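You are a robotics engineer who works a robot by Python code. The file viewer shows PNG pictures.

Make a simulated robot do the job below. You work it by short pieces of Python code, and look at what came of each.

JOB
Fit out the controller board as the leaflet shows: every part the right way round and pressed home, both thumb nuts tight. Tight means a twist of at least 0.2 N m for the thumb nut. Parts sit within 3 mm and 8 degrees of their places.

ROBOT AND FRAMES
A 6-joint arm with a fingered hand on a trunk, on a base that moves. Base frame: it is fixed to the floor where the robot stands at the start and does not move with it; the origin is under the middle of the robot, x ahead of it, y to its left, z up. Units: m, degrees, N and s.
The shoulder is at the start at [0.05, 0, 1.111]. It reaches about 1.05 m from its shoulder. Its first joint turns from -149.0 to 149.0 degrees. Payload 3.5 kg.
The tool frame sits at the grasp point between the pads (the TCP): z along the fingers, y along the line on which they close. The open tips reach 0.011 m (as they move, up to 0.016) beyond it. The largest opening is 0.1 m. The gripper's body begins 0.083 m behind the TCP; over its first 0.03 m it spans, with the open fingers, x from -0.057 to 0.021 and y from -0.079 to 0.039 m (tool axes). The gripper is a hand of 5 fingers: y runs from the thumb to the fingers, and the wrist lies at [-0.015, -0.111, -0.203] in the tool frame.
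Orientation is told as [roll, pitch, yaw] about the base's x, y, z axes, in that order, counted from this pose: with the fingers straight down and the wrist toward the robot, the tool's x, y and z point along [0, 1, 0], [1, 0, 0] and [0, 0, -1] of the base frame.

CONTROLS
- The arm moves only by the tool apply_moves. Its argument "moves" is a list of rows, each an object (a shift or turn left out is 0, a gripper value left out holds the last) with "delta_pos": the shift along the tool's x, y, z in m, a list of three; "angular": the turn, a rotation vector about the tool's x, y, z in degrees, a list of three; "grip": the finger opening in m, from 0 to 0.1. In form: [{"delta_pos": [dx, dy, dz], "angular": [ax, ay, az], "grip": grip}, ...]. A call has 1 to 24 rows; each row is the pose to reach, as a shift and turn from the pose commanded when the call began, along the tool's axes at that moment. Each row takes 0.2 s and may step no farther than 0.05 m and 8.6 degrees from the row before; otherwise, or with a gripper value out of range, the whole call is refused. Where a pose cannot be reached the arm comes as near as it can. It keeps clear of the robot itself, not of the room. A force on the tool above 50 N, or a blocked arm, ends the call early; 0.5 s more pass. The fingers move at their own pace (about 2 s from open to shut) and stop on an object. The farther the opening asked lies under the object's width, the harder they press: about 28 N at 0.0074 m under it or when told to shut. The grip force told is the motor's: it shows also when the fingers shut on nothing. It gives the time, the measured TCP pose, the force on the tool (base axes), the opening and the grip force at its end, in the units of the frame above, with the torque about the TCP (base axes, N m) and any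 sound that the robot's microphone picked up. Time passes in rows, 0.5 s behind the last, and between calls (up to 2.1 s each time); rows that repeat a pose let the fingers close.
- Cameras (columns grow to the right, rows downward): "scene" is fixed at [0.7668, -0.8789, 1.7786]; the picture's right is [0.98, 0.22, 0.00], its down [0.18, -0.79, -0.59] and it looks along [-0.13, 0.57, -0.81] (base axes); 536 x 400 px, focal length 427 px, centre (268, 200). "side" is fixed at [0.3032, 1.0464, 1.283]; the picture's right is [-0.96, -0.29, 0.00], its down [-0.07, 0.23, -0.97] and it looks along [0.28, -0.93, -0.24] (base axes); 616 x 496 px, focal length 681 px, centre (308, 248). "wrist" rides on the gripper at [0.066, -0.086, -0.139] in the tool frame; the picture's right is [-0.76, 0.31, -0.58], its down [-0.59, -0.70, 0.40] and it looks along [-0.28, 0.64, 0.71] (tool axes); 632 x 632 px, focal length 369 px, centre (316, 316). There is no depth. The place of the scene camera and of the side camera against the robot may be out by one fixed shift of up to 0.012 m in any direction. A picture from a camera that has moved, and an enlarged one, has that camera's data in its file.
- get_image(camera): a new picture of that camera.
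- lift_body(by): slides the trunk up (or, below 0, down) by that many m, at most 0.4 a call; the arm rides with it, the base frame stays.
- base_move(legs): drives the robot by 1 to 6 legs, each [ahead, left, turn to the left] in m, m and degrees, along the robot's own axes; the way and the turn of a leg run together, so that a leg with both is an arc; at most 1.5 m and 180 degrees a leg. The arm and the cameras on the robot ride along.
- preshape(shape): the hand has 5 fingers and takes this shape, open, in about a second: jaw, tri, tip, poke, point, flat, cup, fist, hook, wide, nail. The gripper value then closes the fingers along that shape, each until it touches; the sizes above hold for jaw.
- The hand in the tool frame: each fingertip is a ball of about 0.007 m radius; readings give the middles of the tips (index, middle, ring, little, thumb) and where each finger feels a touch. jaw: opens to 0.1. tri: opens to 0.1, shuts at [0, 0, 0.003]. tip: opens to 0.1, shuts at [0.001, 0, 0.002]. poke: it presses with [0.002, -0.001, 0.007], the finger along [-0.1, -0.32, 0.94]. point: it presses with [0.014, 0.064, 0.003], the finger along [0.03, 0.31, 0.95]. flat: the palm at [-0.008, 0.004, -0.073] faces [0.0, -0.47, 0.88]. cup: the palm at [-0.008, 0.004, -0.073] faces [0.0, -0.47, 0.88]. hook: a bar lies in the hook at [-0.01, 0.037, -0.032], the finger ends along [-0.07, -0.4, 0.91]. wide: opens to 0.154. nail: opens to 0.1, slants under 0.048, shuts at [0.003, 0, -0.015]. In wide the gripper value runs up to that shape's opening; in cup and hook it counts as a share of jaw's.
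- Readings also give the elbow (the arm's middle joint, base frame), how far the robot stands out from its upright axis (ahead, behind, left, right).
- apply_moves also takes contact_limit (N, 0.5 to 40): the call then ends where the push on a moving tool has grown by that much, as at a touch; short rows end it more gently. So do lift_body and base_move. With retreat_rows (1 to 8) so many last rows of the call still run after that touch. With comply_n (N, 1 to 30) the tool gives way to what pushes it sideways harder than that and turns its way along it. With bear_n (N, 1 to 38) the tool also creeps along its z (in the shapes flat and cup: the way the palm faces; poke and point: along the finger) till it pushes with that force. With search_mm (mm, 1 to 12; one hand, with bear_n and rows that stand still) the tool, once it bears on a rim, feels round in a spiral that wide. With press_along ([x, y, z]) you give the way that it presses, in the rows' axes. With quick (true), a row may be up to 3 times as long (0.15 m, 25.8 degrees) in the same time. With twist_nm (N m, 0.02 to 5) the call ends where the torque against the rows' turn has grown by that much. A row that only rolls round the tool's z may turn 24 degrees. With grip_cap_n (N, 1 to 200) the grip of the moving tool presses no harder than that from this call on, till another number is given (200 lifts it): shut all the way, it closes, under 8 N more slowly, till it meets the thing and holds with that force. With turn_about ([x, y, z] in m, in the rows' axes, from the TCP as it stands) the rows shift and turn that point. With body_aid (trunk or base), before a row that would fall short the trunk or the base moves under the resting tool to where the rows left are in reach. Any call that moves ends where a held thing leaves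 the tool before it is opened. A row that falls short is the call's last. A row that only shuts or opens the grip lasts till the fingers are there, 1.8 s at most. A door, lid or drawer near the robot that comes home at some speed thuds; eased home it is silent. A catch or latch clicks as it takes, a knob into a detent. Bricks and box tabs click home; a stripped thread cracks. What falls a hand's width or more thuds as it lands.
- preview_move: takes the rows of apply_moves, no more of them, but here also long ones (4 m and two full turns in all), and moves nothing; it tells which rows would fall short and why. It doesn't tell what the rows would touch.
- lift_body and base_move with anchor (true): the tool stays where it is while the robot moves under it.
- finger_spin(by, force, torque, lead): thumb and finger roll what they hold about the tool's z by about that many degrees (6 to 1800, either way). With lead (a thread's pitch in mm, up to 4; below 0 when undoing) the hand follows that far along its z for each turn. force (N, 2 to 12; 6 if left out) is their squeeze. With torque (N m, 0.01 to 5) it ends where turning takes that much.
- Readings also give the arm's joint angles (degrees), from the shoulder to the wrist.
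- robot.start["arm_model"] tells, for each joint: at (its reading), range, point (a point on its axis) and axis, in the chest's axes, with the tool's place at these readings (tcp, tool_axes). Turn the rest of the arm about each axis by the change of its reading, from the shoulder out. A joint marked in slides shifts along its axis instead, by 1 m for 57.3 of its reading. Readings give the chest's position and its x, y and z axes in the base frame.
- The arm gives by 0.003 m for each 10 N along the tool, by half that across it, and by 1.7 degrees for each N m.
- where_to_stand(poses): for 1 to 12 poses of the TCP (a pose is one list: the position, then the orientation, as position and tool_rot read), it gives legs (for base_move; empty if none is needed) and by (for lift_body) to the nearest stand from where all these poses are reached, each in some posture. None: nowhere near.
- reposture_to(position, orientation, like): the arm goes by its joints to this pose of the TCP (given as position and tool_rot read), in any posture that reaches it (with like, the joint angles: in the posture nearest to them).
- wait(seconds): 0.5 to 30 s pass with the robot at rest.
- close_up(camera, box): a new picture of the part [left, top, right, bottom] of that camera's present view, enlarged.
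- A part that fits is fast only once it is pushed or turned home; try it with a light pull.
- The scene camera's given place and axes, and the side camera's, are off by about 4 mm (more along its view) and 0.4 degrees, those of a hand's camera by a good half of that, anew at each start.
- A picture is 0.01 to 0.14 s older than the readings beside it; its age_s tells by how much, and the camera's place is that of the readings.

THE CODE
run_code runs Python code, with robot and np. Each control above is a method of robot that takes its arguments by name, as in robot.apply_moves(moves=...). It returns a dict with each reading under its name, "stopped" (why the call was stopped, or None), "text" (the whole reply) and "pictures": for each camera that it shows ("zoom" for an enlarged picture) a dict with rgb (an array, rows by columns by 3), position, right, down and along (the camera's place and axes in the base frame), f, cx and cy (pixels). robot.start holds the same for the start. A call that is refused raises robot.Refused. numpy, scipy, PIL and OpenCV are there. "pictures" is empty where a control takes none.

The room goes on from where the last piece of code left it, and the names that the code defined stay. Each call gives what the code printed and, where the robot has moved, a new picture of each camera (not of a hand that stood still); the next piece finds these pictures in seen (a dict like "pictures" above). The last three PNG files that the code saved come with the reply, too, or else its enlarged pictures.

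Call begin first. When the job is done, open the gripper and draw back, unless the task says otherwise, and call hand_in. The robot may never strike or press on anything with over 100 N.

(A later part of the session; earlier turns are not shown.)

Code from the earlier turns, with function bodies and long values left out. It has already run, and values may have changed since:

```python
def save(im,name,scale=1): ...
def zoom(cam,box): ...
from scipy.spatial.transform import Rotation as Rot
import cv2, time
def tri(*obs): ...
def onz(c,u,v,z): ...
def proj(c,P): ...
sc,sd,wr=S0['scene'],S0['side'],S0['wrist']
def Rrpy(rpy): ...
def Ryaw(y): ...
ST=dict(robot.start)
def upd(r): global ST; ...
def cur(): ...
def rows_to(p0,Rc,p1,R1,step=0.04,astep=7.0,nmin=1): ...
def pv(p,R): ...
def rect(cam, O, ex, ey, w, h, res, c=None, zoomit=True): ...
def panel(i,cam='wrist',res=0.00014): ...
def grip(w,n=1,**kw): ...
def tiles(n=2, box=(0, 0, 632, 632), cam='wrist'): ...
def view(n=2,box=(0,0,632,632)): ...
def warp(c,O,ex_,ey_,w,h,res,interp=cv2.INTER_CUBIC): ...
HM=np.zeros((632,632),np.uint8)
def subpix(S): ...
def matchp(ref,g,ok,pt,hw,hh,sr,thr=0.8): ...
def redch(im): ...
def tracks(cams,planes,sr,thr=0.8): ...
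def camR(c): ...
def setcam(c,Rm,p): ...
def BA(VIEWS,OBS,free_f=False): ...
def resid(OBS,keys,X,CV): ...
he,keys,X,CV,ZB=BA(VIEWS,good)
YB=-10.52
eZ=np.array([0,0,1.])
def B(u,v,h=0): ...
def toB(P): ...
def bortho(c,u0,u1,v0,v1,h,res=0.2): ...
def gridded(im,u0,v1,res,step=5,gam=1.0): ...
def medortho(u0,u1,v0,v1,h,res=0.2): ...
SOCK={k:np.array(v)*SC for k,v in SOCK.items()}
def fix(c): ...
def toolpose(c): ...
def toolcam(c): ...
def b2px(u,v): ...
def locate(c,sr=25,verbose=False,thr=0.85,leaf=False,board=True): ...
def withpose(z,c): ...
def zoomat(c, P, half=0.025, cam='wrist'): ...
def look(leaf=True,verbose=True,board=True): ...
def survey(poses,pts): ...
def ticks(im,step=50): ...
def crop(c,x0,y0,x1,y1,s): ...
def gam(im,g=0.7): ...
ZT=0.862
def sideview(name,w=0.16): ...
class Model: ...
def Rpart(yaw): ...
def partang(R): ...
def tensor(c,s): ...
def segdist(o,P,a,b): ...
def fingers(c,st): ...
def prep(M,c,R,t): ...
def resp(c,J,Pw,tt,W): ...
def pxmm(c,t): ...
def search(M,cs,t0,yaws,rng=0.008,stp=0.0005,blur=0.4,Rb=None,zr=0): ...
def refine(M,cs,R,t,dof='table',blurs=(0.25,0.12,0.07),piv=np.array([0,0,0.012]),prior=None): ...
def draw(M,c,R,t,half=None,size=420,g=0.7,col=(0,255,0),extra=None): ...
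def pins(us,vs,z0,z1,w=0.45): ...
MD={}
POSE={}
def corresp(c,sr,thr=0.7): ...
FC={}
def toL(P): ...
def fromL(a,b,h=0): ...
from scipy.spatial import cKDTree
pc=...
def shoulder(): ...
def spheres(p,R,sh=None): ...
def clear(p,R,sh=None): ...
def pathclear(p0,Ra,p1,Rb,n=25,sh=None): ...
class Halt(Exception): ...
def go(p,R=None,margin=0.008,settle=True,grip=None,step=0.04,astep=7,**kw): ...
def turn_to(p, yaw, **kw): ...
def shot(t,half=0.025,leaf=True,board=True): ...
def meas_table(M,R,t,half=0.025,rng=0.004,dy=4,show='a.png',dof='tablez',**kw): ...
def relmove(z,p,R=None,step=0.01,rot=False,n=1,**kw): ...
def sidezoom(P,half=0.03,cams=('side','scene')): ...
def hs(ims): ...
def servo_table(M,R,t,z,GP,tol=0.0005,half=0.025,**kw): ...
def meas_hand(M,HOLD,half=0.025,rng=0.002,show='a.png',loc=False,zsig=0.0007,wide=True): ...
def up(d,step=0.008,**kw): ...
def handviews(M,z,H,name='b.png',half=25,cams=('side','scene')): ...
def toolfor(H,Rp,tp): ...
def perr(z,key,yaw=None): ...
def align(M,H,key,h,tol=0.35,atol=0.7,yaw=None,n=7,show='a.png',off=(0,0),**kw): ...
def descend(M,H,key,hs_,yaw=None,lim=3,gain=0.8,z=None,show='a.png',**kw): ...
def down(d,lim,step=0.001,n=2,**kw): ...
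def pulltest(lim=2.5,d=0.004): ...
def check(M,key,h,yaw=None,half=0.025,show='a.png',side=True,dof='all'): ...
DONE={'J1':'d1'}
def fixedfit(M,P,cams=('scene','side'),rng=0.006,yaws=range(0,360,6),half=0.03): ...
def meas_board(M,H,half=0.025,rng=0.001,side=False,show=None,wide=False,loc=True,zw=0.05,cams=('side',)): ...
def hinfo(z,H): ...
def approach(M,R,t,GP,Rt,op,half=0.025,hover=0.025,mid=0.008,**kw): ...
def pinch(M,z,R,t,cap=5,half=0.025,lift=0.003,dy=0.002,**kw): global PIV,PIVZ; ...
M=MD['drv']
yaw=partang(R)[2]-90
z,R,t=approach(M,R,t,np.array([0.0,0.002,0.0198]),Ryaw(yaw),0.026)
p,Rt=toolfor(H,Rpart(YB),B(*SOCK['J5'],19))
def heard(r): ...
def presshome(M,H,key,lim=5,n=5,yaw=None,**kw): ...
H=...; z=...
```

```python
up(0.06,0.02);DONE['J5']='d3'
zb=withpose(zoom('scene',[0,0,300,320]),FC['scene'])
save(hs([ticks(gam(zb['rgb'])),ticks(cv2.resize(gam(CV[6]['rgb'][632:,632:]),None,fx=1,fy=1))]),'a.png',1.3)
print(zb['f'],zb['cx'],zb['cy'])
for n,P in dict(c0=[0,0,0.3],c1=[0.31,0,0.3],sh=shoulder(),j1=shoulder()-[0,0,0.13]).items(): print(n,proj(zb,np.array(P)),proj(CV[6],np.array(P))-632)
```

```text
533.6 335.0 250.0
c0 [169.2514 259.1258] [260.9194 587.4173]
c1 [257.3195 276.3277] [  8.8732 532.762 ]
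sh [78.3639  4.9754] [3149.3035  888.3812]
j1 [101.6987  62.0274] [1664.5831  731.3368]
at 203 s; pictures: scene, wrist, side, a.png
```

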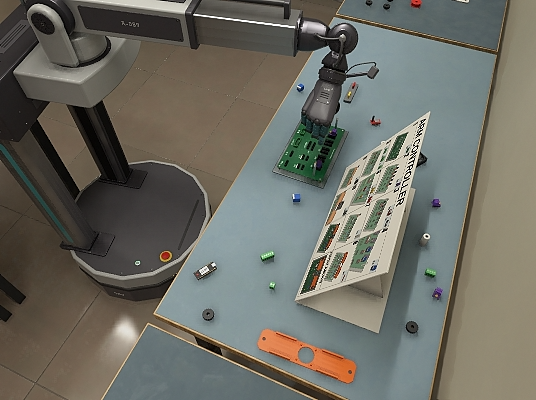

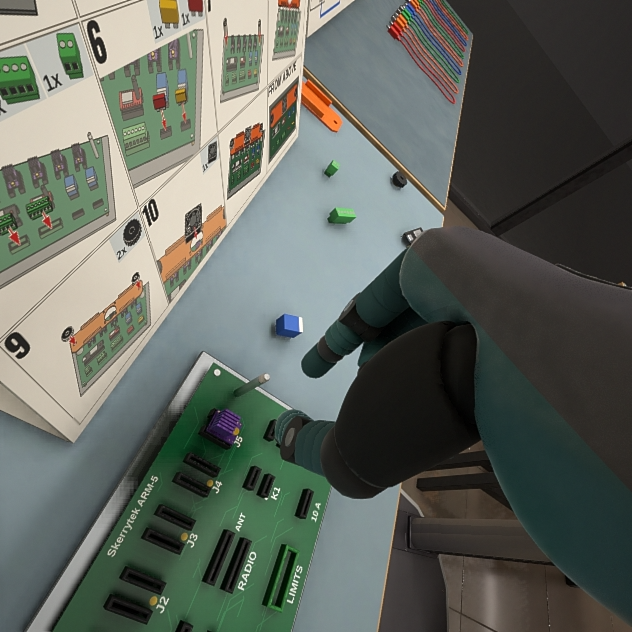

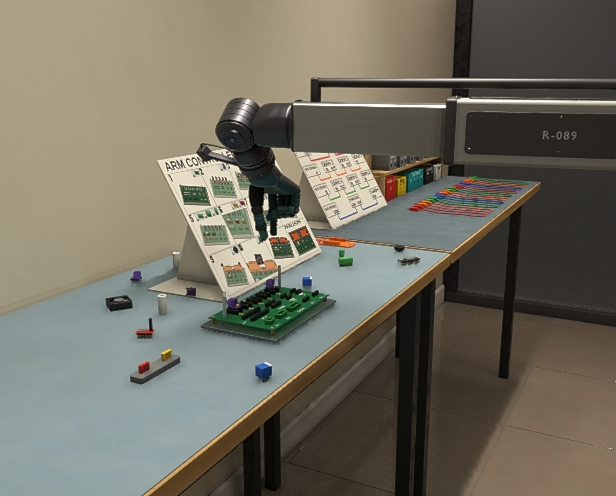

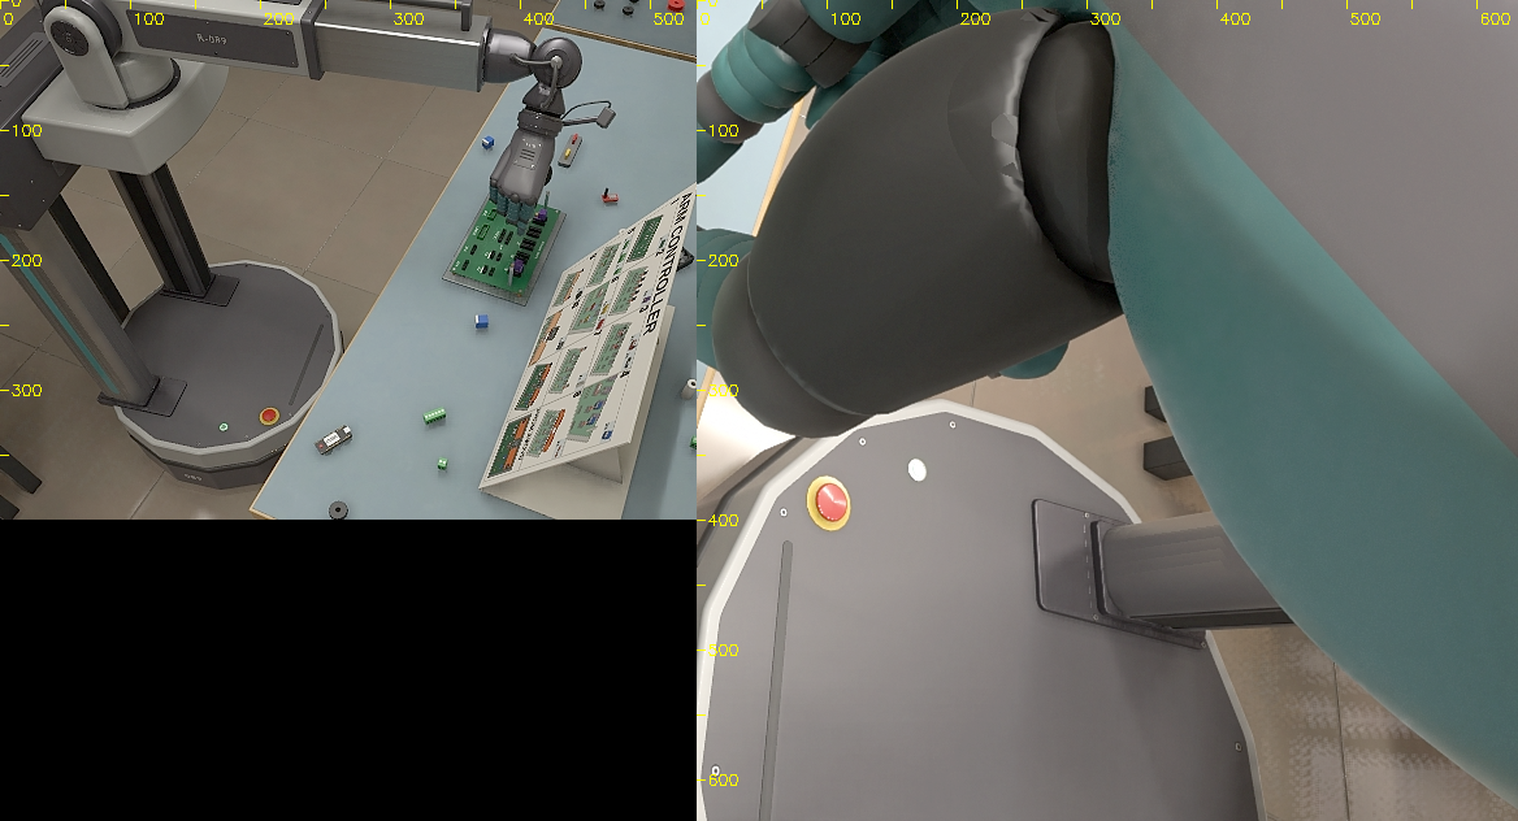

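```python
s_=1.3
def zbp(x,y): return (zb,x/s_,y/s_)
def c6(x,y): return (CV[6],632+x/s_-536,632+y/s_)
print('estop',tri(zbp(269,415),c6(831,500)))
P=tri(zbp(269,415),c6(831,500))[0]
print('col foot',onz(*zbp(147,404),P[2]-0.02),onz(*zbp(160,378),P[2]-0.02),onz(*zbp(203,300),P[2]-0.02))
for zz in (1.03,1.05,1.07): print(zz,'shelf top',onz(*zbp(143,140),zz),onz(*zbp(205,80),zz),onz(*zbp(24,112),zz),onz(*zbp(226,57),zz))
P=onz(*zbp(143,140),1.06)
for zz in (0.93,0.95,0.97,0.99): print(zz,proj(zb,[P[0],P[1],zz])*s_)
print('front edge',toL(onz(FC['scene'],154,313,ZT)),toL(onz(FC['scene'],335,16,ZT)),onz(FC['scene'],154,313,ZT),onz(FC['scene'],335,16,ZT))
print('leaf2',toL(tri((FC['side'],286,133),(fix(wr),494,130))[0]),toL(onz(FC['side'],331,229,ZT)),toL(onz(FC['side'],386,205,ZT)))
```

```text
estop (array([ 0.1931, -0.171 ,  0.2651]), array([0.001, 0.001]))
col foot [-0.1257 -0.2     0.2451] [-0.1281 -0.1224  0.2451] [-0.125   0.1389  0.2451]
1.03 shelf top [ 0.1024 -0.0933  1.03  ] [0.1347 0.0804 1.03  ] [-0.1284 -0.0714  1.03  ] [0.1436 0.1538 1.03  ]
1.05 shelf top [ 0.1204 -0.1142  1.05  ] [0.1518 0.0549 1.05  ] [-0.1043 -0.0929  1.05  ] [0.1605 0.1263 1.05  ]
1.07 shelf top [ 0.1383 -0.1351  1.07  ] [0.1689 0.0293 1.07  ] [-0.0801 -0.1144  1.07  ] [0.1773 0.0987 1.07  ]
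0.93 [168.8643 200.326 ]
0.95 [165.1864 191.7476]
0.97 [161.4059 182.9298]
0.99 [157.5183 173.8624]
front edge [-0.2782  0.5606  0.    ] [-0.25   -0.7174  0.    ] [ 0.4481 -0.5895  0.862 ] [0.6826 0.6671 0.862 ]
leaf2 [0.2273 0.6635 0.2658] [0.096 0.683 0.   ] [ 0.0835  1.1016 -0.    ]
at 203 s; pictures: none, as the robot has not moved
```

```python
pc2=[fromL(0.075+h*0.577+da,b,h) for h in np.linspace(0,0.27,40) for b in np.linspace(0.655,1.11,60) for da in (0,0.025)]
LTREE=cKDTree(np.array(pc+pc2))
def Rg(yaw,roll=0,pit=0):  # roll about the pinch axis, pit about tool x
    return Ryaw(yaw)@Rot.from_euler('yx',[roll,pit],degrees=True).as_matrix()
def kin(p,R,sh):
    w=p+R@[-0.015,-0.111,-0.203];L=np.linalg.norm(w-sh);fl=R@[0,0.6,0.8]
    return L,np.degrees(np.arccos(fl@(w-sh)/L))
def shfor(a,b,tgt):
    c=fromL(a,b);d=tgt-c;d[2]=0;d/=np.linalg.norm(d);s=c+0.05*d;s[2]=1.2;return s
def best(P,yaws,rolls,sh,pits=(0,),top=4):
    o=[]
    for y in yaws:
        for r_ in rolls:
            for pt in pits:
                R=Rg(y,r_,pt);L,j5=kin(P,R,sh)
                if not(0.49<L<0.8 and j5<110): continue
                c=clear(P,R,sh);o.append((min(c['leaf'],c['wall'],c['table']+0.012,0.035)-1e-4*abs(r_)-3e-4*abs(pt),y,r_,pt,round(L,3),round(j5),c))
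    o.sort(key=lambda x:-x[0])
    for x in o[:top]: print('  ',x[1:])
for st in [(-0.40,-0.30),(-0.33,-0.32)]:
    print('stand',st)
    P=fromL(0.241,0.159,0.024);print('sp1');best(P,range(-130,0,10),range(-60,61,10),shfor(*st,P))
    P=fromL(0.2485,0.0333,0.02);print('d4');best(P,[-80.8],range(-60,61,10),shfor(*st,P),top=2)
for st in [(-0.38,0.96),(-0.32,0.98)]:
    print('stand',st)
    P=fromL(0.2686,0.239,0.016);print('t4');best(P,range(30,170,10),range(-60,61,10),shfor(*st,P),pits=(0,-10,10))
    P=fromL(0.293,0.282,0.02);print('d5');best(P,[-20,70,160],range(-70,71,10),shfor(*st,P),top=8)
    P=fromL(0.255,0.38,0.01);print('n2');best(P,range(30,170,10),range(-60,61,10),shfor(*st,P),top=2)
```

```text
stand (-0.4, -0.3)
sp1
   (-40, -60, 0, np.float64(0.664), 55, {'leaf': 0.0275, 'il': 27, 'wall': 0.0193, 'iw': 0, 'table': 0.0183})
   (-30, -60, 0, np.float64(0.635), 44, {'leaf': 0.0168, 'il': 27, 'wall': 0.0298, 'iw': 0, 'table': 0.0183})
   (-50, -50, 0, np.float64(0.681), 61, {'leaf': 0.014, 'il': 28, 'wall': 0.0157, 'iw': 0, 'table': 0.0233})
   (-20, -60, 0, np.float64(0.61), 33, {'leaf': 0.0109, 'il': 27, 'wall': 0.0415, 'iw': 0, 'table': 0.0183})
d4
   (-80.8, 0, 0, np.float64(0.604), 58, {'leaf': 0.03, 'il': 17, 'wall': 0.0312, 'iw': 8, 'table': 0.025})
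   (-80.8, 10, 0, np.float64(0.579), 49, {'leaf': 0.0132, 'il': 7, 'wall': 0.0556, 'iw': 8, 'table': 0.0248})
stand (-0.33, -0.32)
sp1
   (-30, -60, 0, np.float64(0.584), 40, {'leaf': 0.0231, 'il': 27, 'wall': 0.0298, 'iw': 0, 'table': 0.0183})
   (-40, -60, 0, np.float64(0.611), 51, {'leaf': 0.0303, 'il': 12, 'wall': 0.0193, 'iw': 0, 'table': 0.0183})
   (-50, -50, 0, np.float64(0.628), 57, {'leaf': 0.0212, 'il': 28, 'wall': 0.0157, 'iw': 0, 'table': 0.0233})
   (-20, -60, 0, np.float64(0.561), 28, {'leaf': 0.0156, 'il': 24, 'wall': 0.0415, 'iw': 0, 'table': 0.0183})
d4
   (-80.8, 0, 0, np.float64(0.549), 55, {'leaf': 0.03, 'il': 17, 'wall': 0.0312, 'iw': 8, 'table': 0.025})
   (-80.8, 10, 0, np.float64(0.526), 46, {'leaf': 0.0132, 'il': 7, 'wall': 0.0556, 'iw': 8, 'table': 0.0248})
stand (-0.38, 0.96)
t4
   (130, -60, 0, np.float64(0.79), 48, {'leaf': 0.0244, 'il': 3, 'wall': 0.0334, 'iw': 7, 'table': 0.0103})
   (120, -50, -10, np.float64(0.789), 46, {'leaf': 0.0221, 'il': 8, 'wall': 0.0358, 'iw': 7, 'table': 0.0099})
   (110, -40, -10, np.float64(0.789), 42, {'leaf': 0.0191, 'il': 27, 'wall': 0.0443, 'iw': 7, 'table': 0.0119})
   (120, -50, 0, np.float64(0.785), 43, {'leaf': 0.0166, 'il': 27, 'wall': 0.0415, 'iw': 12, 'table': 0.0153})
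d5
   (-20, 50, 0, np.float64(0.734), 18, {'leaf': 0.0037, 'il': 24, 'wall': 0.0024, 'iw': 15, 'table': 0.0054})
   (-20, 60, 0, np.float64(0.728), 8, {'leaf': 0.0177, 'il': 8, 'wall': 0.0026, 'iw': 15, 'table': -0.0066})
   (-20, 70, 0, np.float64(0.73), 6, {'leaf': 0.0144, 'il': 6, 'wall': 0.0027, 'iw': 15, 'table': -0.018})
   (-20, 40, 0, np.float64(0.746), 28, {'leaf': -0.016, 'il': 24, 'wall': 0.0019, 'iw': 15, 'table': 0.0174})
   (70, -20, 0, np.float64(0.792), 41, {'leaf': -0.026, 'il': 27, 'wall': -0.0045, 'iw': 17, 'table': 0.024})
   (70, -30, 0, np.float64(0.776), 34, {'leaf': -0.0306, 'il': 27, 'wall': 0.0068, 'iw': 17, 'table': 0.0229})
   (-20, 30, 0, np.float64(0.764), 39, {'leaf': -0.037, 'il': 25, 'wall': 0.0013, 'iw': 15, 'table': 0.0229})
   (-20, 20, 0, np.float64(0.786), 49, {'leaf': -0.0389, 'il': 25, 'wall': 0.0006, 'iw': 15, 'table': 0.024})
n2
   (80, -10, 0, np.float64(0.733), 53, {'leaf': 0.0521, 'il': 12, 'wall': 0.0256, 'iw': 17, 'table': 0.0148})
   (70, -20, 0, np.float64(0.701), 40, {'leaf': 0.0268, 'il': 7, 'wall': 0.0322, 'iw': 17, 'table': 0.014})
stand (-0.32, 0.98)
t4
   (120, -50, 0, np.float64(0.756), 39, {'leaf': 0.0227, 'il': 27, 'wall': 0.0415, 'iw': 12, 'table': 0.0153})
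   (110, -40, -10, np.float64(0.76), 38, {'leaf': 0.0252, 'il': 27, 'wall': 0.0443, 'iw': 7, 'table': 0.0119})
   (130, -60, 0, np.float64(0.76), 45, {'leaf': 0.0244, 'il': 3, 'wall': 0.0334, 'iw': 7, 'table': 0.0103})
   (120, -50, -10, np.float64(0.759), 42, {'leaf': 0.0221, 'il': 8, 'wall': 0.0358, 'iw': 7, 'table': 0.0099})
d5
   (-20, 50, 0, np.float64(0.709), 20, {'leaf': 0.0064, 'il': 24, 'wall': 0.0024, 'iw': 15, 'table': 0.0054})
   (-20, 60, 0, np.float64(0.703), 11, {'leaf': 0.0177, 'il': 8, 'wall': 0.0026, 'iw': 15, 'table': -0.0066})
   (-20, 70, 0, np.float64(0.705), 9, {'leaf': 0.0144, 'il': 6, 'wall': 0.0027, 'iw': 15, 'table': -0.018})
   (70, -10, 0, np.float64(0.783), 47, {'leaf': -0.0031, 'il': 27, 'wall': -0.0149, 'iw': 17, 'table': 0.0248})
   (-20, 40, 0, np.float64(0.721), 30, {'leaf': -0.0136, 'il': 24, 'wall': 0.0019, 'iw': 15, 'table': 0.0174})
   (70, -20, 0, np.float64(0.765), 40, {'leaf': -0.0201, 'il': 27, 'wall': -0.0045, 'iw': 17, 'table': 0.024})
   (70, -30, 0, np.float64(0.751), 34, {'leaf': -0.0266, 'il': 27, 'wall': 0.0068, 'iw': 17, 'table': 0.0229})
   (-20, 30, 0, np.float64(0.74), 41, {'leaf': -0.0343, 'il': 25, 'wall': 0.0013, 'iw': 15, 'table': 0.0229})
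n2
   (80, -10, 0, np.float64(0.7), 50, {'leaf': 0.0447, 'il': 29, 'wall': 0.0256, 'iw': 17, 'table': 0.0148})
   (70, -20, 0, np.float64(0.671), 38, {'leaf': 0.0268, 'il': 7, 'wall': 0.0322, 'iw': 17, 'table': 0.014})
at 203 s; pictures: none, as the robot has not moved
```

```python
turn_to([0.66,0.0,1.05],-70);turn_to([0.60,0.1,1.05],-70)
r=upd(robot.base_move(legs=[[0.0,0.33,0],[0.36,0,0]]));print(r['text'])
```

```text
time_s: 210.2
position: [0.9725, 0.424, 1.0491]
tool_rot: [-0.2, 0.2, -70.5]
wrist_force: [-0.6, 0.7, 0.3]
ft_torque: [0.04, 0.06, -0.02]
width: 0.0223
grasp_force: 0.0
shape: tip
fingertips: [[0.0, 0.017, 0.003], [-0.0093, -0.0124, -0.032], [-0.024, -0.0159, -0.0411], [-0.0329, -0.0159, -0.0492], [-0.0001, -0.018, 0.0028]]
joint angles: [-21.6, 95.8, 0.0, 3.4, -37.0, -95.6, 88.0]
elbow: [0.8294, 0.486, 1.2448]
trunk travel left (down, up): [-0.696, 0.014]
robot x, y, heading: [0.3725, 0.3275, 0.0]
stands out: [0.649, 0.343, 0.31, 0.31]
chest position: [0.373, 0.3286, 1.2002]
chest axes: [[1.0, -0.0043, -0.0015], [0.0043, 1.0, -0.001], [0.0015, 0.001, 1.0]]
at 210 s; pictures: scene, wrist, side
```

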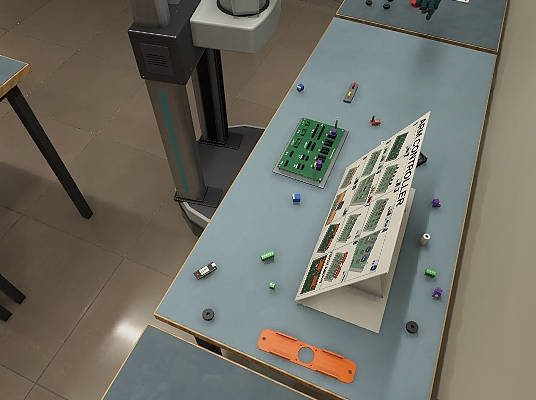

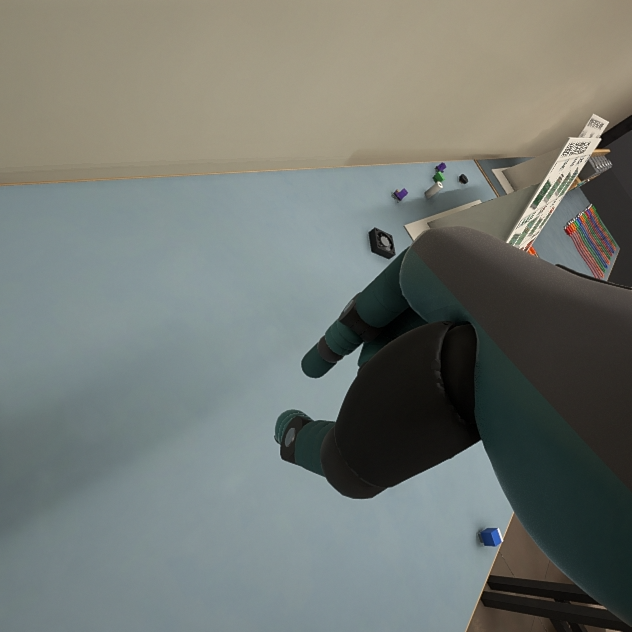

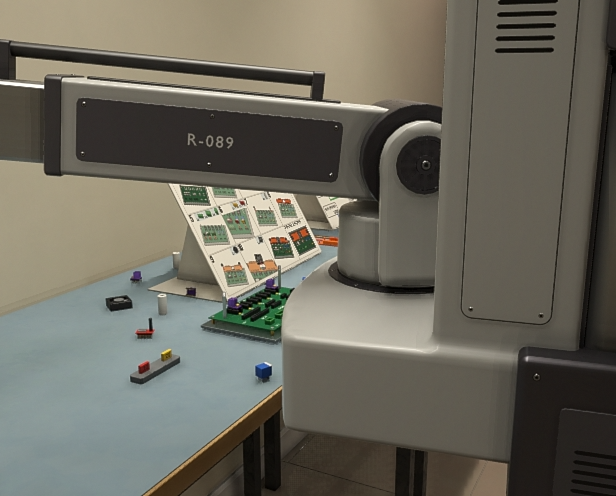

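```python
PV={}
pts=dict(d2=fromL(0.089,0.012,0.01),d4=POSE['d4'][1]+[0,0,0.01],sp2=np.array([0.9047,0.0078,ZT+0.017]),fan=np.array([1.015,0.0,ZT+0.005]),radio=np.array([0.879,0.12,ZT+0.012]),sp1=fromL(0.241,0.159,0.017))
def survey(poses,pts,half=0.03,**kw):
    for p,o in poses:
        go(p,Rrpy(o),step=0.03)
        c=locate(robot.get_image(camera='wrist')['pictures']['wrist'],leaf=True,verbose=True,thr=0.8,sr=40)
        for k,P in pts.items():
            u,v=proj(c,P)
            if 20<u<612 and 20<v<612 and not HM[int(v),int(u)] and (P-c['position'])@c['along']>0:
                z=zoomat(c,P,half);z['n']=c['n'];PV.setdefault(k,[]).append(z)
survey([([0.93,0.12,0.99],[0,0,-70]),([0.88,0.0,0.97],[0,0,-110]),([0.86,-0.03,0.96],[0,0,-60])],pts)
print({k:[z['n'] for z in v] for k,v in PV.items()})
save(hs([gam(z['rgb']) for z in PV['d2']]),'a.png',0.7)
```

```text
Traceback (most recent call last):
  File "code48", line 12, in <module>
    survey([([0.93,0.12,0.99],[0,0,-70]),([0.88,0.0,0.97],[0,0,-110]),([0.86,-0.03,0.96],[0,0,-60])],pts)
    ~~~~~~^^^^^^^^^^^^^^^^^^^^^^^^^^^^^^^^^^^^^^^^^^^^^^^^^^^^^^^^^^^^^^^^^^^^^^^^^^^^^^^^^^^^^^^^^^^^^^^
  File "code48", line 6, in survey
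    go(p,Rrpy(o),step=0.03)
    ~~^^^^^^^^^^^^^^^^^^^^^
  File "code26", line 32, in go
    if not t.startswith('every row'): raise Halt(t)
                                      ^^^^^^^^^^^^^
Halt: would fall short: row 6, 7, 8, 9, 10, 11 (row 6: joint 3 at its end (1 is at the shoulder); short by 0.01 m and 0.0 degrees; the last pose is in reach with the trunk moved by -0.15 m; with body_aid the robot looks for a place from which the rows are in reach)
fingertips at the last pose, as now bent (base frame): [[0.936, 0.104, 0.989], [0.917, 0.128, 1.024], [0.901, 0.127, 1.033], [0.893, 0.124, 1.041], [0.923, 0.137, 0.989]]
at 210 s; pictures: scene, wrist, side
```

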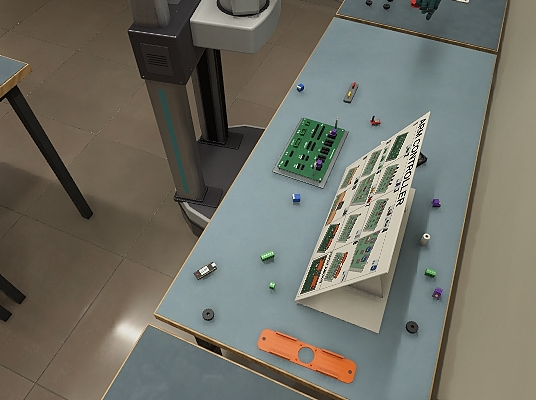

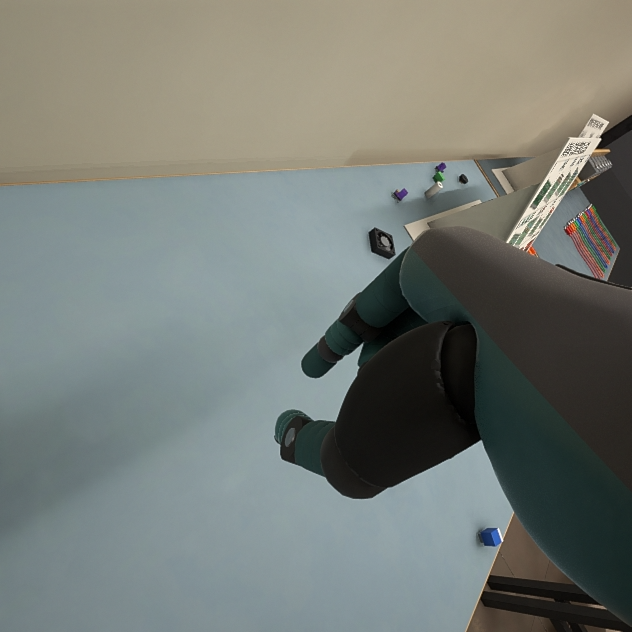

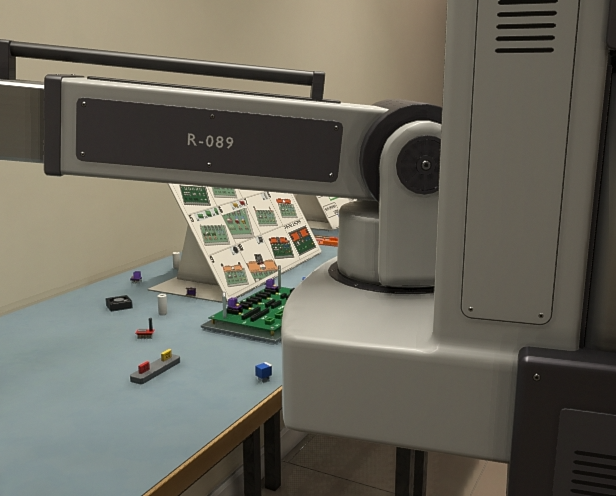

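```python
r=upd(robot.base_move(legs=[[-0.065,0,0]]));print(r['robot x, y, heading'])
go([0.94,0.3,1.03],Ryaw(-80))
survey([([0.94,0.11,0.99],[0,0,-80]),([0.88,0.0,0.97],[0,0,-110]),([0.86,-0.03,0.96],[0,0,-60])],pts)
print({k:[z['n'] for z in v] for k,v in PV.items()})
save(hs([gam(z['rgb']) for z in PV['d2']]),'a.png',0.7)
```

```text
[0.3049, 0.328, -0.2]
locate: few 1
locate: few 0
locate n 18 20 res 0.039 rot [ 0.0456 -0.0535  0.0239] mm [-0.617   0.171  -1.3486]
{'d4': [1, 18], 'fan': [1, 18], 'radio': [1], 'sp1': [1, 0, 18], 'd2': [0, 18], 'sp2': [0, 18]}
at 218 s; pictures: scene, wrist, side, a.png
```

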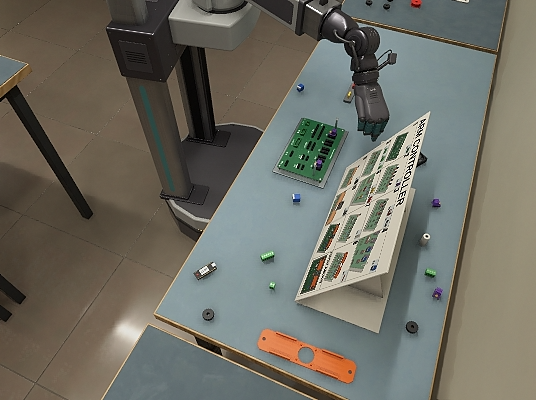

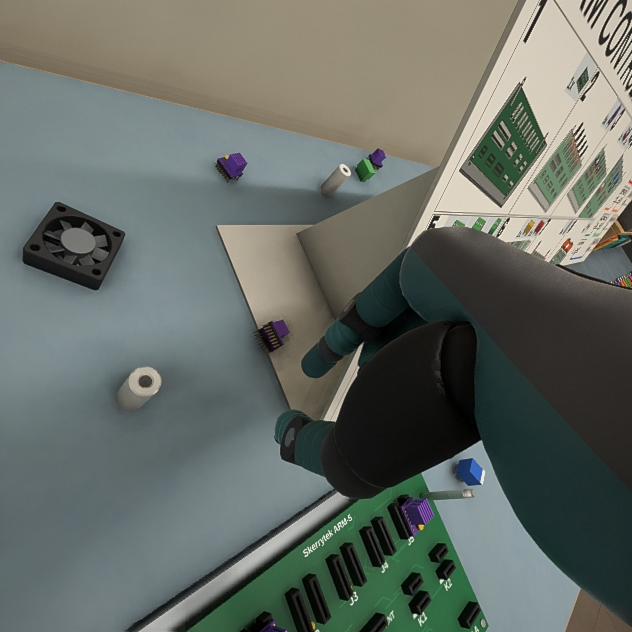

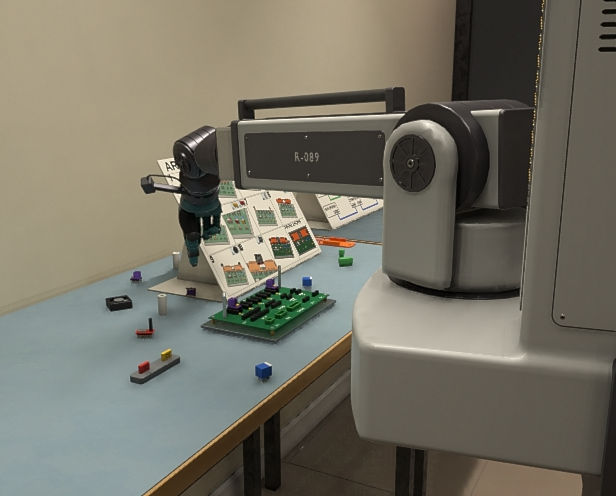

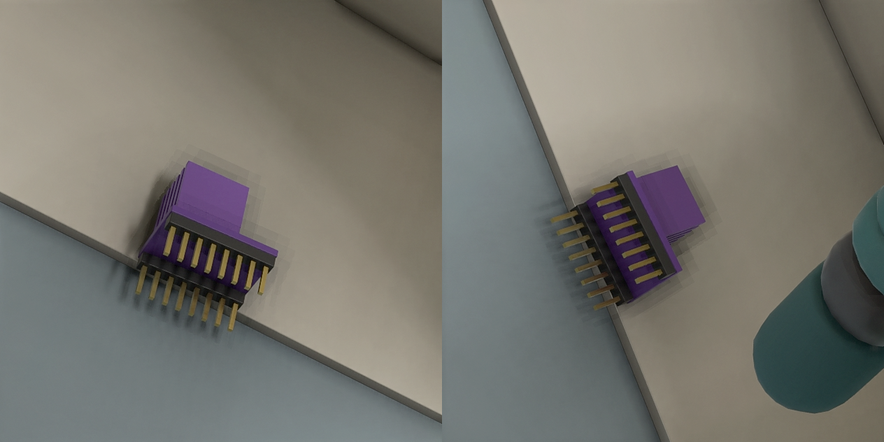

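```python
M=MD['drv']
def Rlie(y,tilt=7):
    v=np.array([np.cos(np.radians(y)),np.sin(np.radians(y)),0]);zz=np.cross(v,eZ)*np.cos(np.radians(tilt))-eZ*np.sin(np.radians(tilt));return np.stack([np.cross(v,zz),v,zz],1)
cs=[PV['d2'][1],zoomat(FC['side'],pts['d2'],0.03,'side')]
t0=fromL(0.089,-0.004,0.003+0.0087)
b=search(M,cs,t0,range(-30,20,3),0.006,Rb=Rlie,zr=0.001);print([(round(float(x[0]),3),x[1]) for x in b[:4]])
R,t,s=refine(M,cs,b[0][2],b[0][3],'all');print(R,t,toL(t),s);POSE['d2']=(R,t)
save(hs([draw(M,c,R,t) for c in cs+[PV['d2'][0]]]),'a.png')
yv=np.degrees(np.arctan2(R[1,1],R[0,1]));print(yv)
P=t+R@[-0.001,0,0.012];print(toL(P))
for ro in range(-60,1,10):
    Rt=Rg(yv,ro);print(ro,kin(P,Rt,shoulder()),clear(P-Rt[:,2]*0.003,Rt))
```

```text
[(0.525, -6), (0.521, -3), (0.483, 0), (0.458, -9)]
[[ 0.0071  0.9974 -0.0721]
 [ 0.1333 -0.0724 -0.9884]
 [-0.9911 -0.0025 -0.1334]] [ 0.8996 -0.0891  0.8739] [ 0.0865 -0.0063  0.0119] 0.5525931320023705
-4.151480067872406
[0.0876 0.0057 0.0113]
-60 (np.float64(0.5548756313153171), np.float64(21.743133474748113)) {'leaf': 0.0009, 'il': 22, 'wall': 0.2082, 'iw': 15, 'table': 0.0072}
-50 (np.float64(0.5543555965834978), np.float64(19.748297019949224)) {'leaf': 0.0009, 'il': 22, 'wall': 0.2077, 'iw': 15, 'table': 0.0126}
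-40 (np.float64(0.5594685875417662), np.float64(22.80115345853562)) {'leaf': 0.0009, 'il': 22, 'wall': 0.2071, 'iw': 15, 'table': 0.0149}
-30 (np.float64(0.5699112617793167), np.float64(29.18253170643886)) {'leaf': -0.0058, 'il': 4, 'wall': 0.2064, 'iw': 15, 'table': 0.0168}
-20 (np.float64(0.5850923158222541), np.float64(36.918596195586694)) {'leaf': -0.0202, 'il': 4, 'wall': 0.2058, 'iw': 15, 'table': 0.0182}
-10 (np.float64(0.6042142407331251), np.float64(44.99761034319593)) {'leaf': -0.0214, 'il': 4, 'wall': 0.2051, 'iw': 15, 'table': 0.0191}
0 (np.float64(0.6263651804636563), np.float64(52.964785570238575)) {'leaf': -0.0226, 'il': 3, 'wall': 0.2045, 'iw': 15, 'table': 0.0193}
at 218 s; pictures: a.png
```

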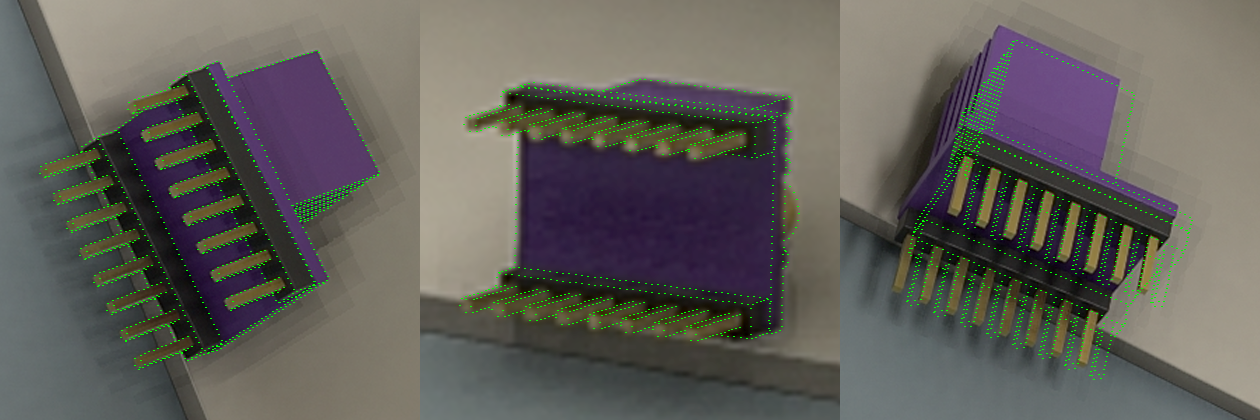

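```python
def Rz(a): return Rot.from_euler('z',a,degrees=True).as_matrix()
def meas_table(M,R,t,half=0.025,rng=0.004,dy=4,show='a.png',dof='table',quiet=False,**kw):
    z=shot(t,half,**kw)
    b=search(M,[z],t,np.arange(-dy,dy+.1,2),rng,Rb=lambda y:Rz(y)@R)
    R,t1,s=refine(M,[z],b[0][2],b[0][3],'table')
    if not quiet: print('table fit',t1,'yaw',np.degrees(np.arctan2(R[1,1],R[0,1])).round(2),'score',round(s,3),'n',z['n'],'corr',(z['corr'][3:]*1000).round(1))
    if show: save(draw(M,z,R,t1,size=460,half=half*900),show)
    return z,R,t1
POSTS={'S1':(B(*SOCK['S1']),0.9295,0.003),'S2':(B(*SOCK['S2']),0.9295,0.003),'sp2':(np.array([0.9047,0.0078]),ZT+0.034,0.007),'sp1':(fromL(0.241,0.159),ZT+0.034,0.007),'radio':(np.array([0.879,0.12]),ZT+0.03,0.015),'board':(B(0,0),0.90,0.0)}
def clear(p,R,sh=None):
    C,r=spheres(p,R,sh);dl=LTREE.query(C)[0]-r;Lc=toL(C);dw=0.333-0.013*(Lc[:,1]-0.084)-Lc[:,0]-r
    dt=np.where(Lc[:,0]>-0.28-r,Lc[:,2]-r,1);dt[22:24]=1
    dl[22:24]=np.where(Lc[22:24,2]<0.03,1,dl[22:24])
    po=(1,None,None)
    for k,(P,top,rr) in POSTS.items():
        d=np.hypot((np.linalg.norm(C[:,:2]-P[:2],axis=1)-rr).clip(0),(C[:,2]-top).clip(0))-r
        if d.min()<po[0]: po=(round(float(d.min()),4),k,int(d.argmin()))
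    return dict(leaf=round(float(dl.min()),4),il=int(dl.argmin()),wall=round(float(dw.min()),4),iw=int(dw.argmin()),table=round(float(dt.min()),4),post=po)
def pathclear(p0,Ra,p1,Rb,n=25,sh=None):
    rv=Rot.from_matrix(Ra.T@Rb).as_rotvec();cs=[clear(p0+(np.asarray(p1)-p0)*s,Ra@Rot.from_rotvec(rv*s).as_matrix(),sh) for s in np.linspace(0,1,n)[1:]]
    return min(min(c['leaf'],c['wall'],c['table'],c['post'][0]+POSTM) for c in cs)
POSTM=0.0
del POSTS['board']
Rt=Rg(yv,-45);GP=np.array([-0.0012,0,0.0122])-R.T@Rt[:,2]*0.003
PT=t+R@GP;print(clear(PT,Rt))
hov=PT+np.array([0,0.018,0.022]);print(clear(hov,Rt))
go([0.90,0.0,0.97],Ryaw(-30),step=0.02);go([0.91,-0.02,0.95],Rt,step=0.02,astep=5,grip=0.034);go(hov,Rt,step=0.01,contact_limit=4)
grip(0.034,2);print(ST['joint angles'])
z,R,t=meas_table(M,R,t)
```

```text
{'leaf': 0.0115, 'il': 12, 'wall': 0.2073, 'iw': 15, 'table': 0.0139, 'post': (0.0366, 'sp2', 0)}
{'leaf': 0.0173, 'il': 20, 'wall': 0.2105, 'iw': 15, 'table': 0.0359, 'post': (0.045, 'sp2', 0)}
[31.2, 74.0, 0.0, 3.5, -34.9, -23.5, -17.2]
table fit [ 0.8996 -0.0891  0.8739] yaw -4.19 score 0.601 n 11 corr [-1.  -1.2  0.4]
at 229 s; pictures: scene, wrist, side, a.png
```

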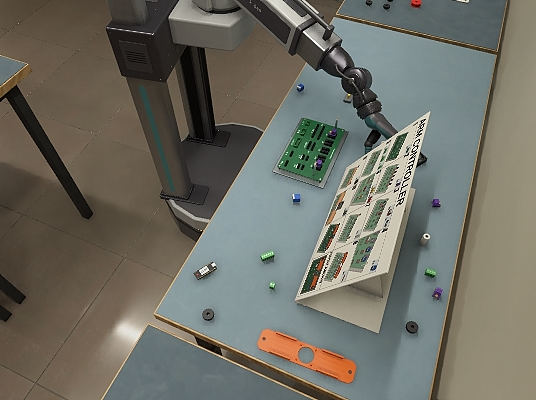

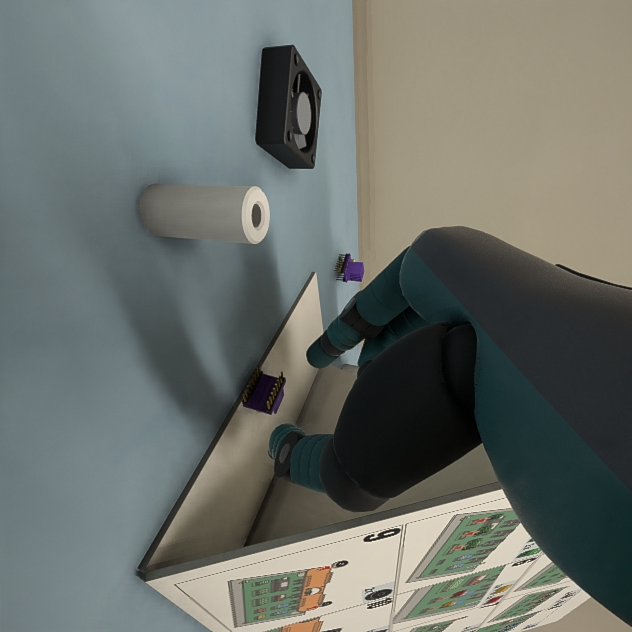

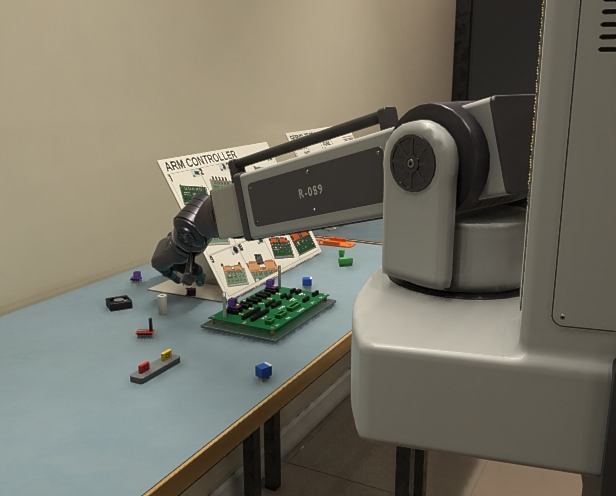

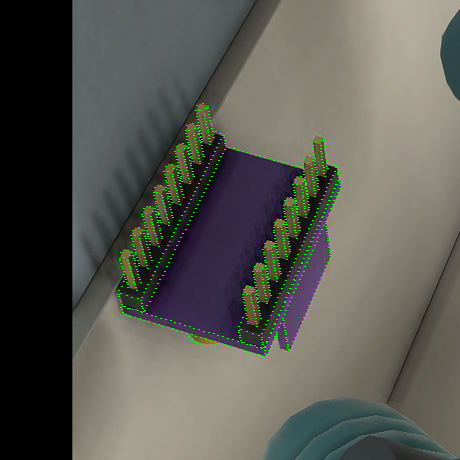

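```python
z,R,t=servo_table(M,R,t,z,GP+R.T@np.array([0,0.004,0.006]),tol=0.0012)
z,R,t=servo_table(M,R,t,z,GP,tol=0.0006)
z,H=pinch(M,z,R,t,cap=4,dy=0.001)
print(H[0],ST['fingertips']);handviews(M,z,H,cams=('side',))
```

```text
table fit [ 0.8994 -0.0887  0.8739] yaw -4.05 score 0.622 n 8 corr [-0.1 -0.8  0.8]
servo rest [-0.61 -0.95  0.38]
table fit [ 0.9    -0.0889  0.8739] yaw -4.07 score 0.625 n 6 corr [ 0.1 -1.5  0.5]
servo rest [ 0.21 -0.02  0.54]
hold [ 7.48 -1.1  -6.67] ang [106.53   2.33  -3.68] score 0.489 w 0.0179 gf 3.8 touch [[0.0009, 0.0096, 0.0026], [0.0004, -0.0102, 0.0027]]
[[ 0.8781  0.034  -0.4773]
 [-0.0395  0.9992 -0.0015]
 [ 0.4768  0.0202  0.8788]] [[0.0021, 0.0157, 0.0025], [-0.0076, -0.0154, -0.0413], [-0.0228, -0.0186, -0.0498], [-0.0322, -0.017, -0.0581], [-0.0006, -0.0168, 0.0028]]
at 239 s; pictures: scene, wrist, side, a.png, b.png
```

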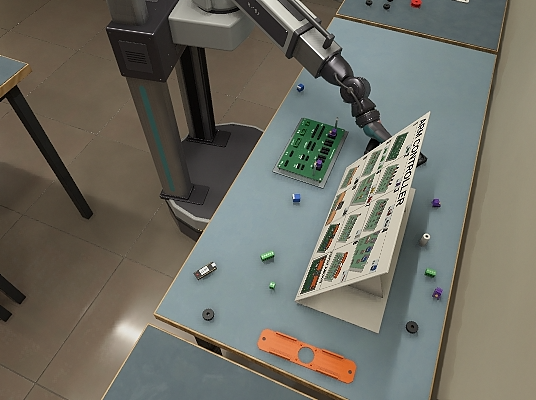

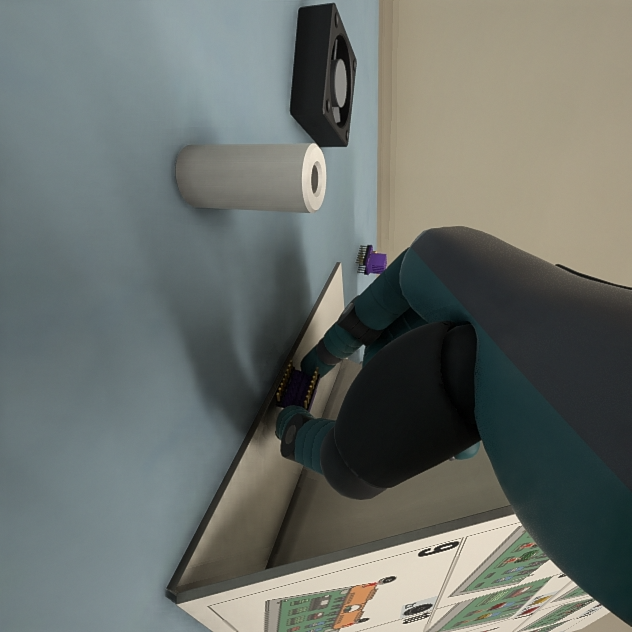

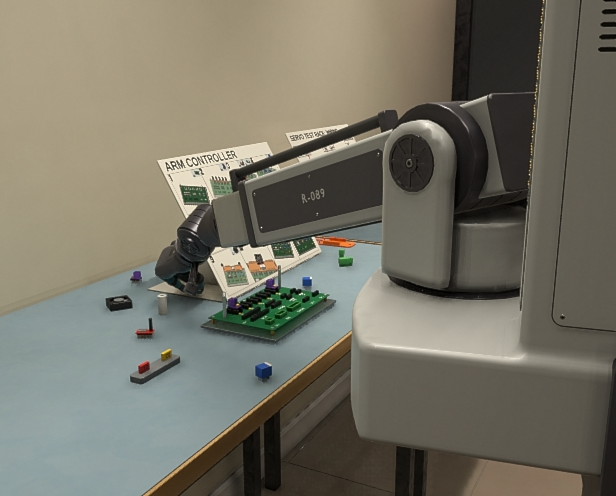

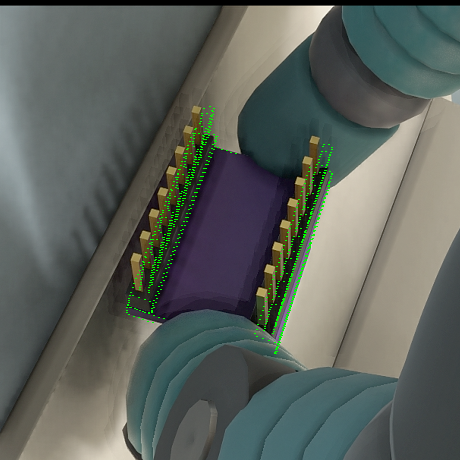

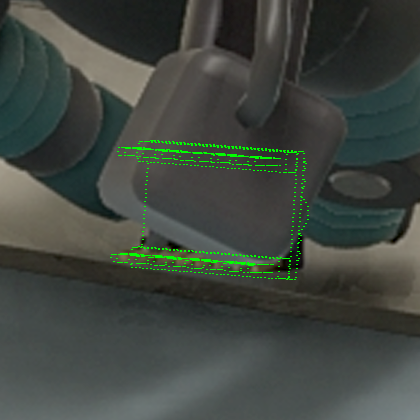

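```python
Rt=cur()[1];H=(Rt.T@R,Rt.T@(-R@GP))
z,H=meas_board(M,H,rng=0.002,loc=False,show='a.png');hinfo(z,H)
p,Rt=cur();go(p+[0.003,0.03,0.003],step=0.01,contact_limit=4)
for i in range(2):
    z,H=meas_board(M,H,rng=0.001,loc=False,show='a.png');hinfo(z,H);upd(robot.wait(seconds=3))
z,H=meas_board(M,H,rng=0.001,loc=False,show='a.png');hinfo(z,H)
```

```text
hold [ 8.51 -0.8  -5.48] ang [98.85  1.39 -2.09] score 0.589 w 0.0179 gf 3.8 touch [[0.0009, 0.0096, 0.0026], [0.0004, -0.0102, 0.0027]]
hold [ 8.55 -0.84 -5.56] ang [98.82  1.5  -1.91] score 0.605 w 0.0179 gf 4.4 touch [[0.0004, 0.0103, 0.0033], [-0.0004, -0.0097, 0.0031]]
hold [ 8.6  -0.28 -5.55] ang [99.08  1.28 -2.24] score 0.605 w 0.0191 gf 3.9 touch [[0.0008, 0.0099, 0.0027], [0.0011, -0.01, 0.0015]]
hold [ 8.75 -0.47 -5.51] ang [98.97 -0.24 -3.2 ] score 0.612 w 0.0206 gf 4.3 touch [[0.0015, 0.0105, 0.003], [0.0007, -0.0097, 0.0024]]
at 247 s; pictures: scene, wrist, side, a.png
```

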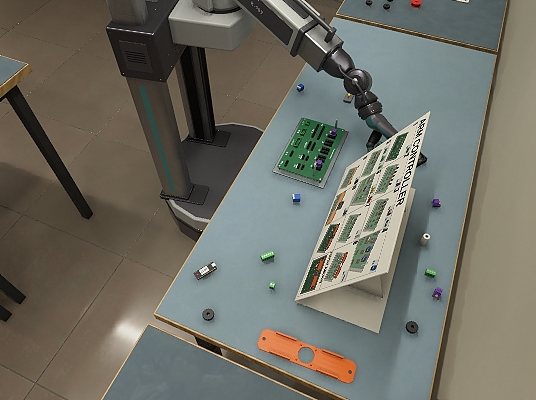

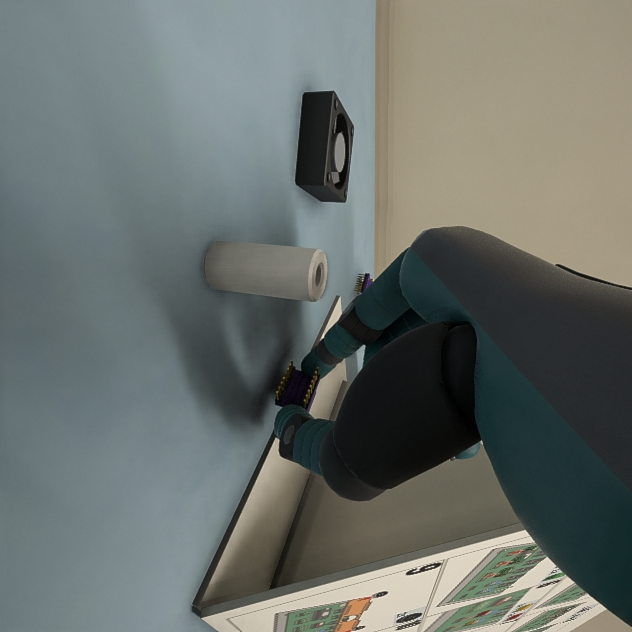

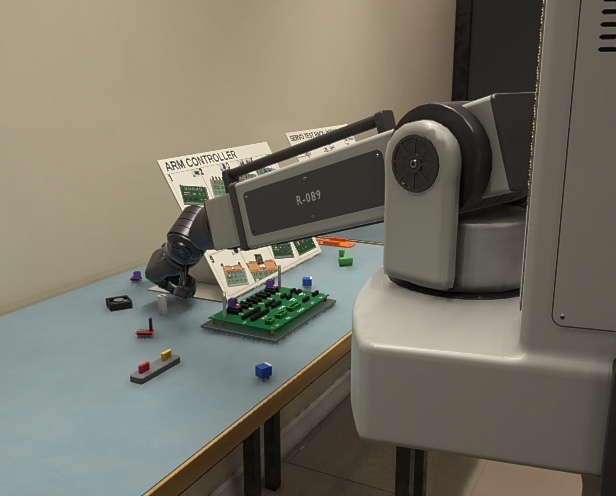

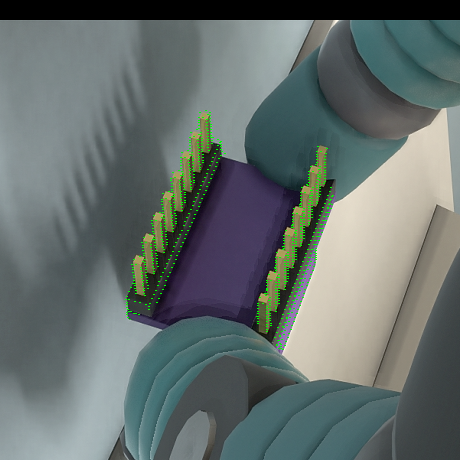

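```python
def setdown(H,zpart,lim=2.0,extra=0.002):
    # lower till the part's origin would be 'extra' under zpart, or till touch
    p,Rt=cur();d=(p+Rt@H[1])[2]-zpart
    if d>0.006: go(p-[0,0,d-0.004],step=0.008,contact_limit=4,margin=0.002)
    p,Rt=cur();d=(p+Rt@H[1])[2]-zpart
    return down(d+extra,lim)
p,Rt=cur();go([p[0]+0.003,p[1]+0.005,0.918],step=0.01)
go([0.97,0.10,0.918],step=0.02);go([1.0,0.23,0.895],step=0.02)
z,H=meas_board(M,H,rng=0.001,loc=False,show='a.png');hinfo(z,H)
setdown(H,ZT+0.0089,extra=0.001)
z,H=meas_board(M,H,rng=0.001,loc=False,show='a.png');hinfo(z,H);print(z['part'][1])
grip(0.034,2)
p,Rt=cur();go(p+[0,0.015,0.03],step=0.008,contact_limit=4)
R,t=z['part'];yv=np.degrees(np.arctan2(R[1,1],R[0,1]));t=np.array([t[0],t[1],ZT+0.0089])
z,R,t=meas_table(M,Rlie(yv,7.5),t,leaf=False,board=False);POSE['d2']=(R,t)
```

```text
hold [ 8.3  -0.71 -5.62] ang [100.31   1.05  -1.24] score 0.634 w 0.0206 gf 3.6 touch [[-0.0001, 0.0097, 0.0029], [-0.0002, -0.0101, 0.0021]]
down [1.003, 0.2304, 0.8738] F [0.38, 0.15, -0.15] None []
hold [ 8.52 -0.96 -5.53] ang [99.63  0.25 -2.07] score 0.626 w 0.019 gf 4.2 touch [[-0.0004, 0.0101, 0.0033], [-0.0008, -0.0103, 0.0025]]
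[1.0022 0.2386 0.8703]
table fit [1.001  0.2399 0.8709] yaw -1.38 score 0.495 n 0 corr [0. 0. 0.]
at 259 s; pictures: scene, wrist, side, a.png
```

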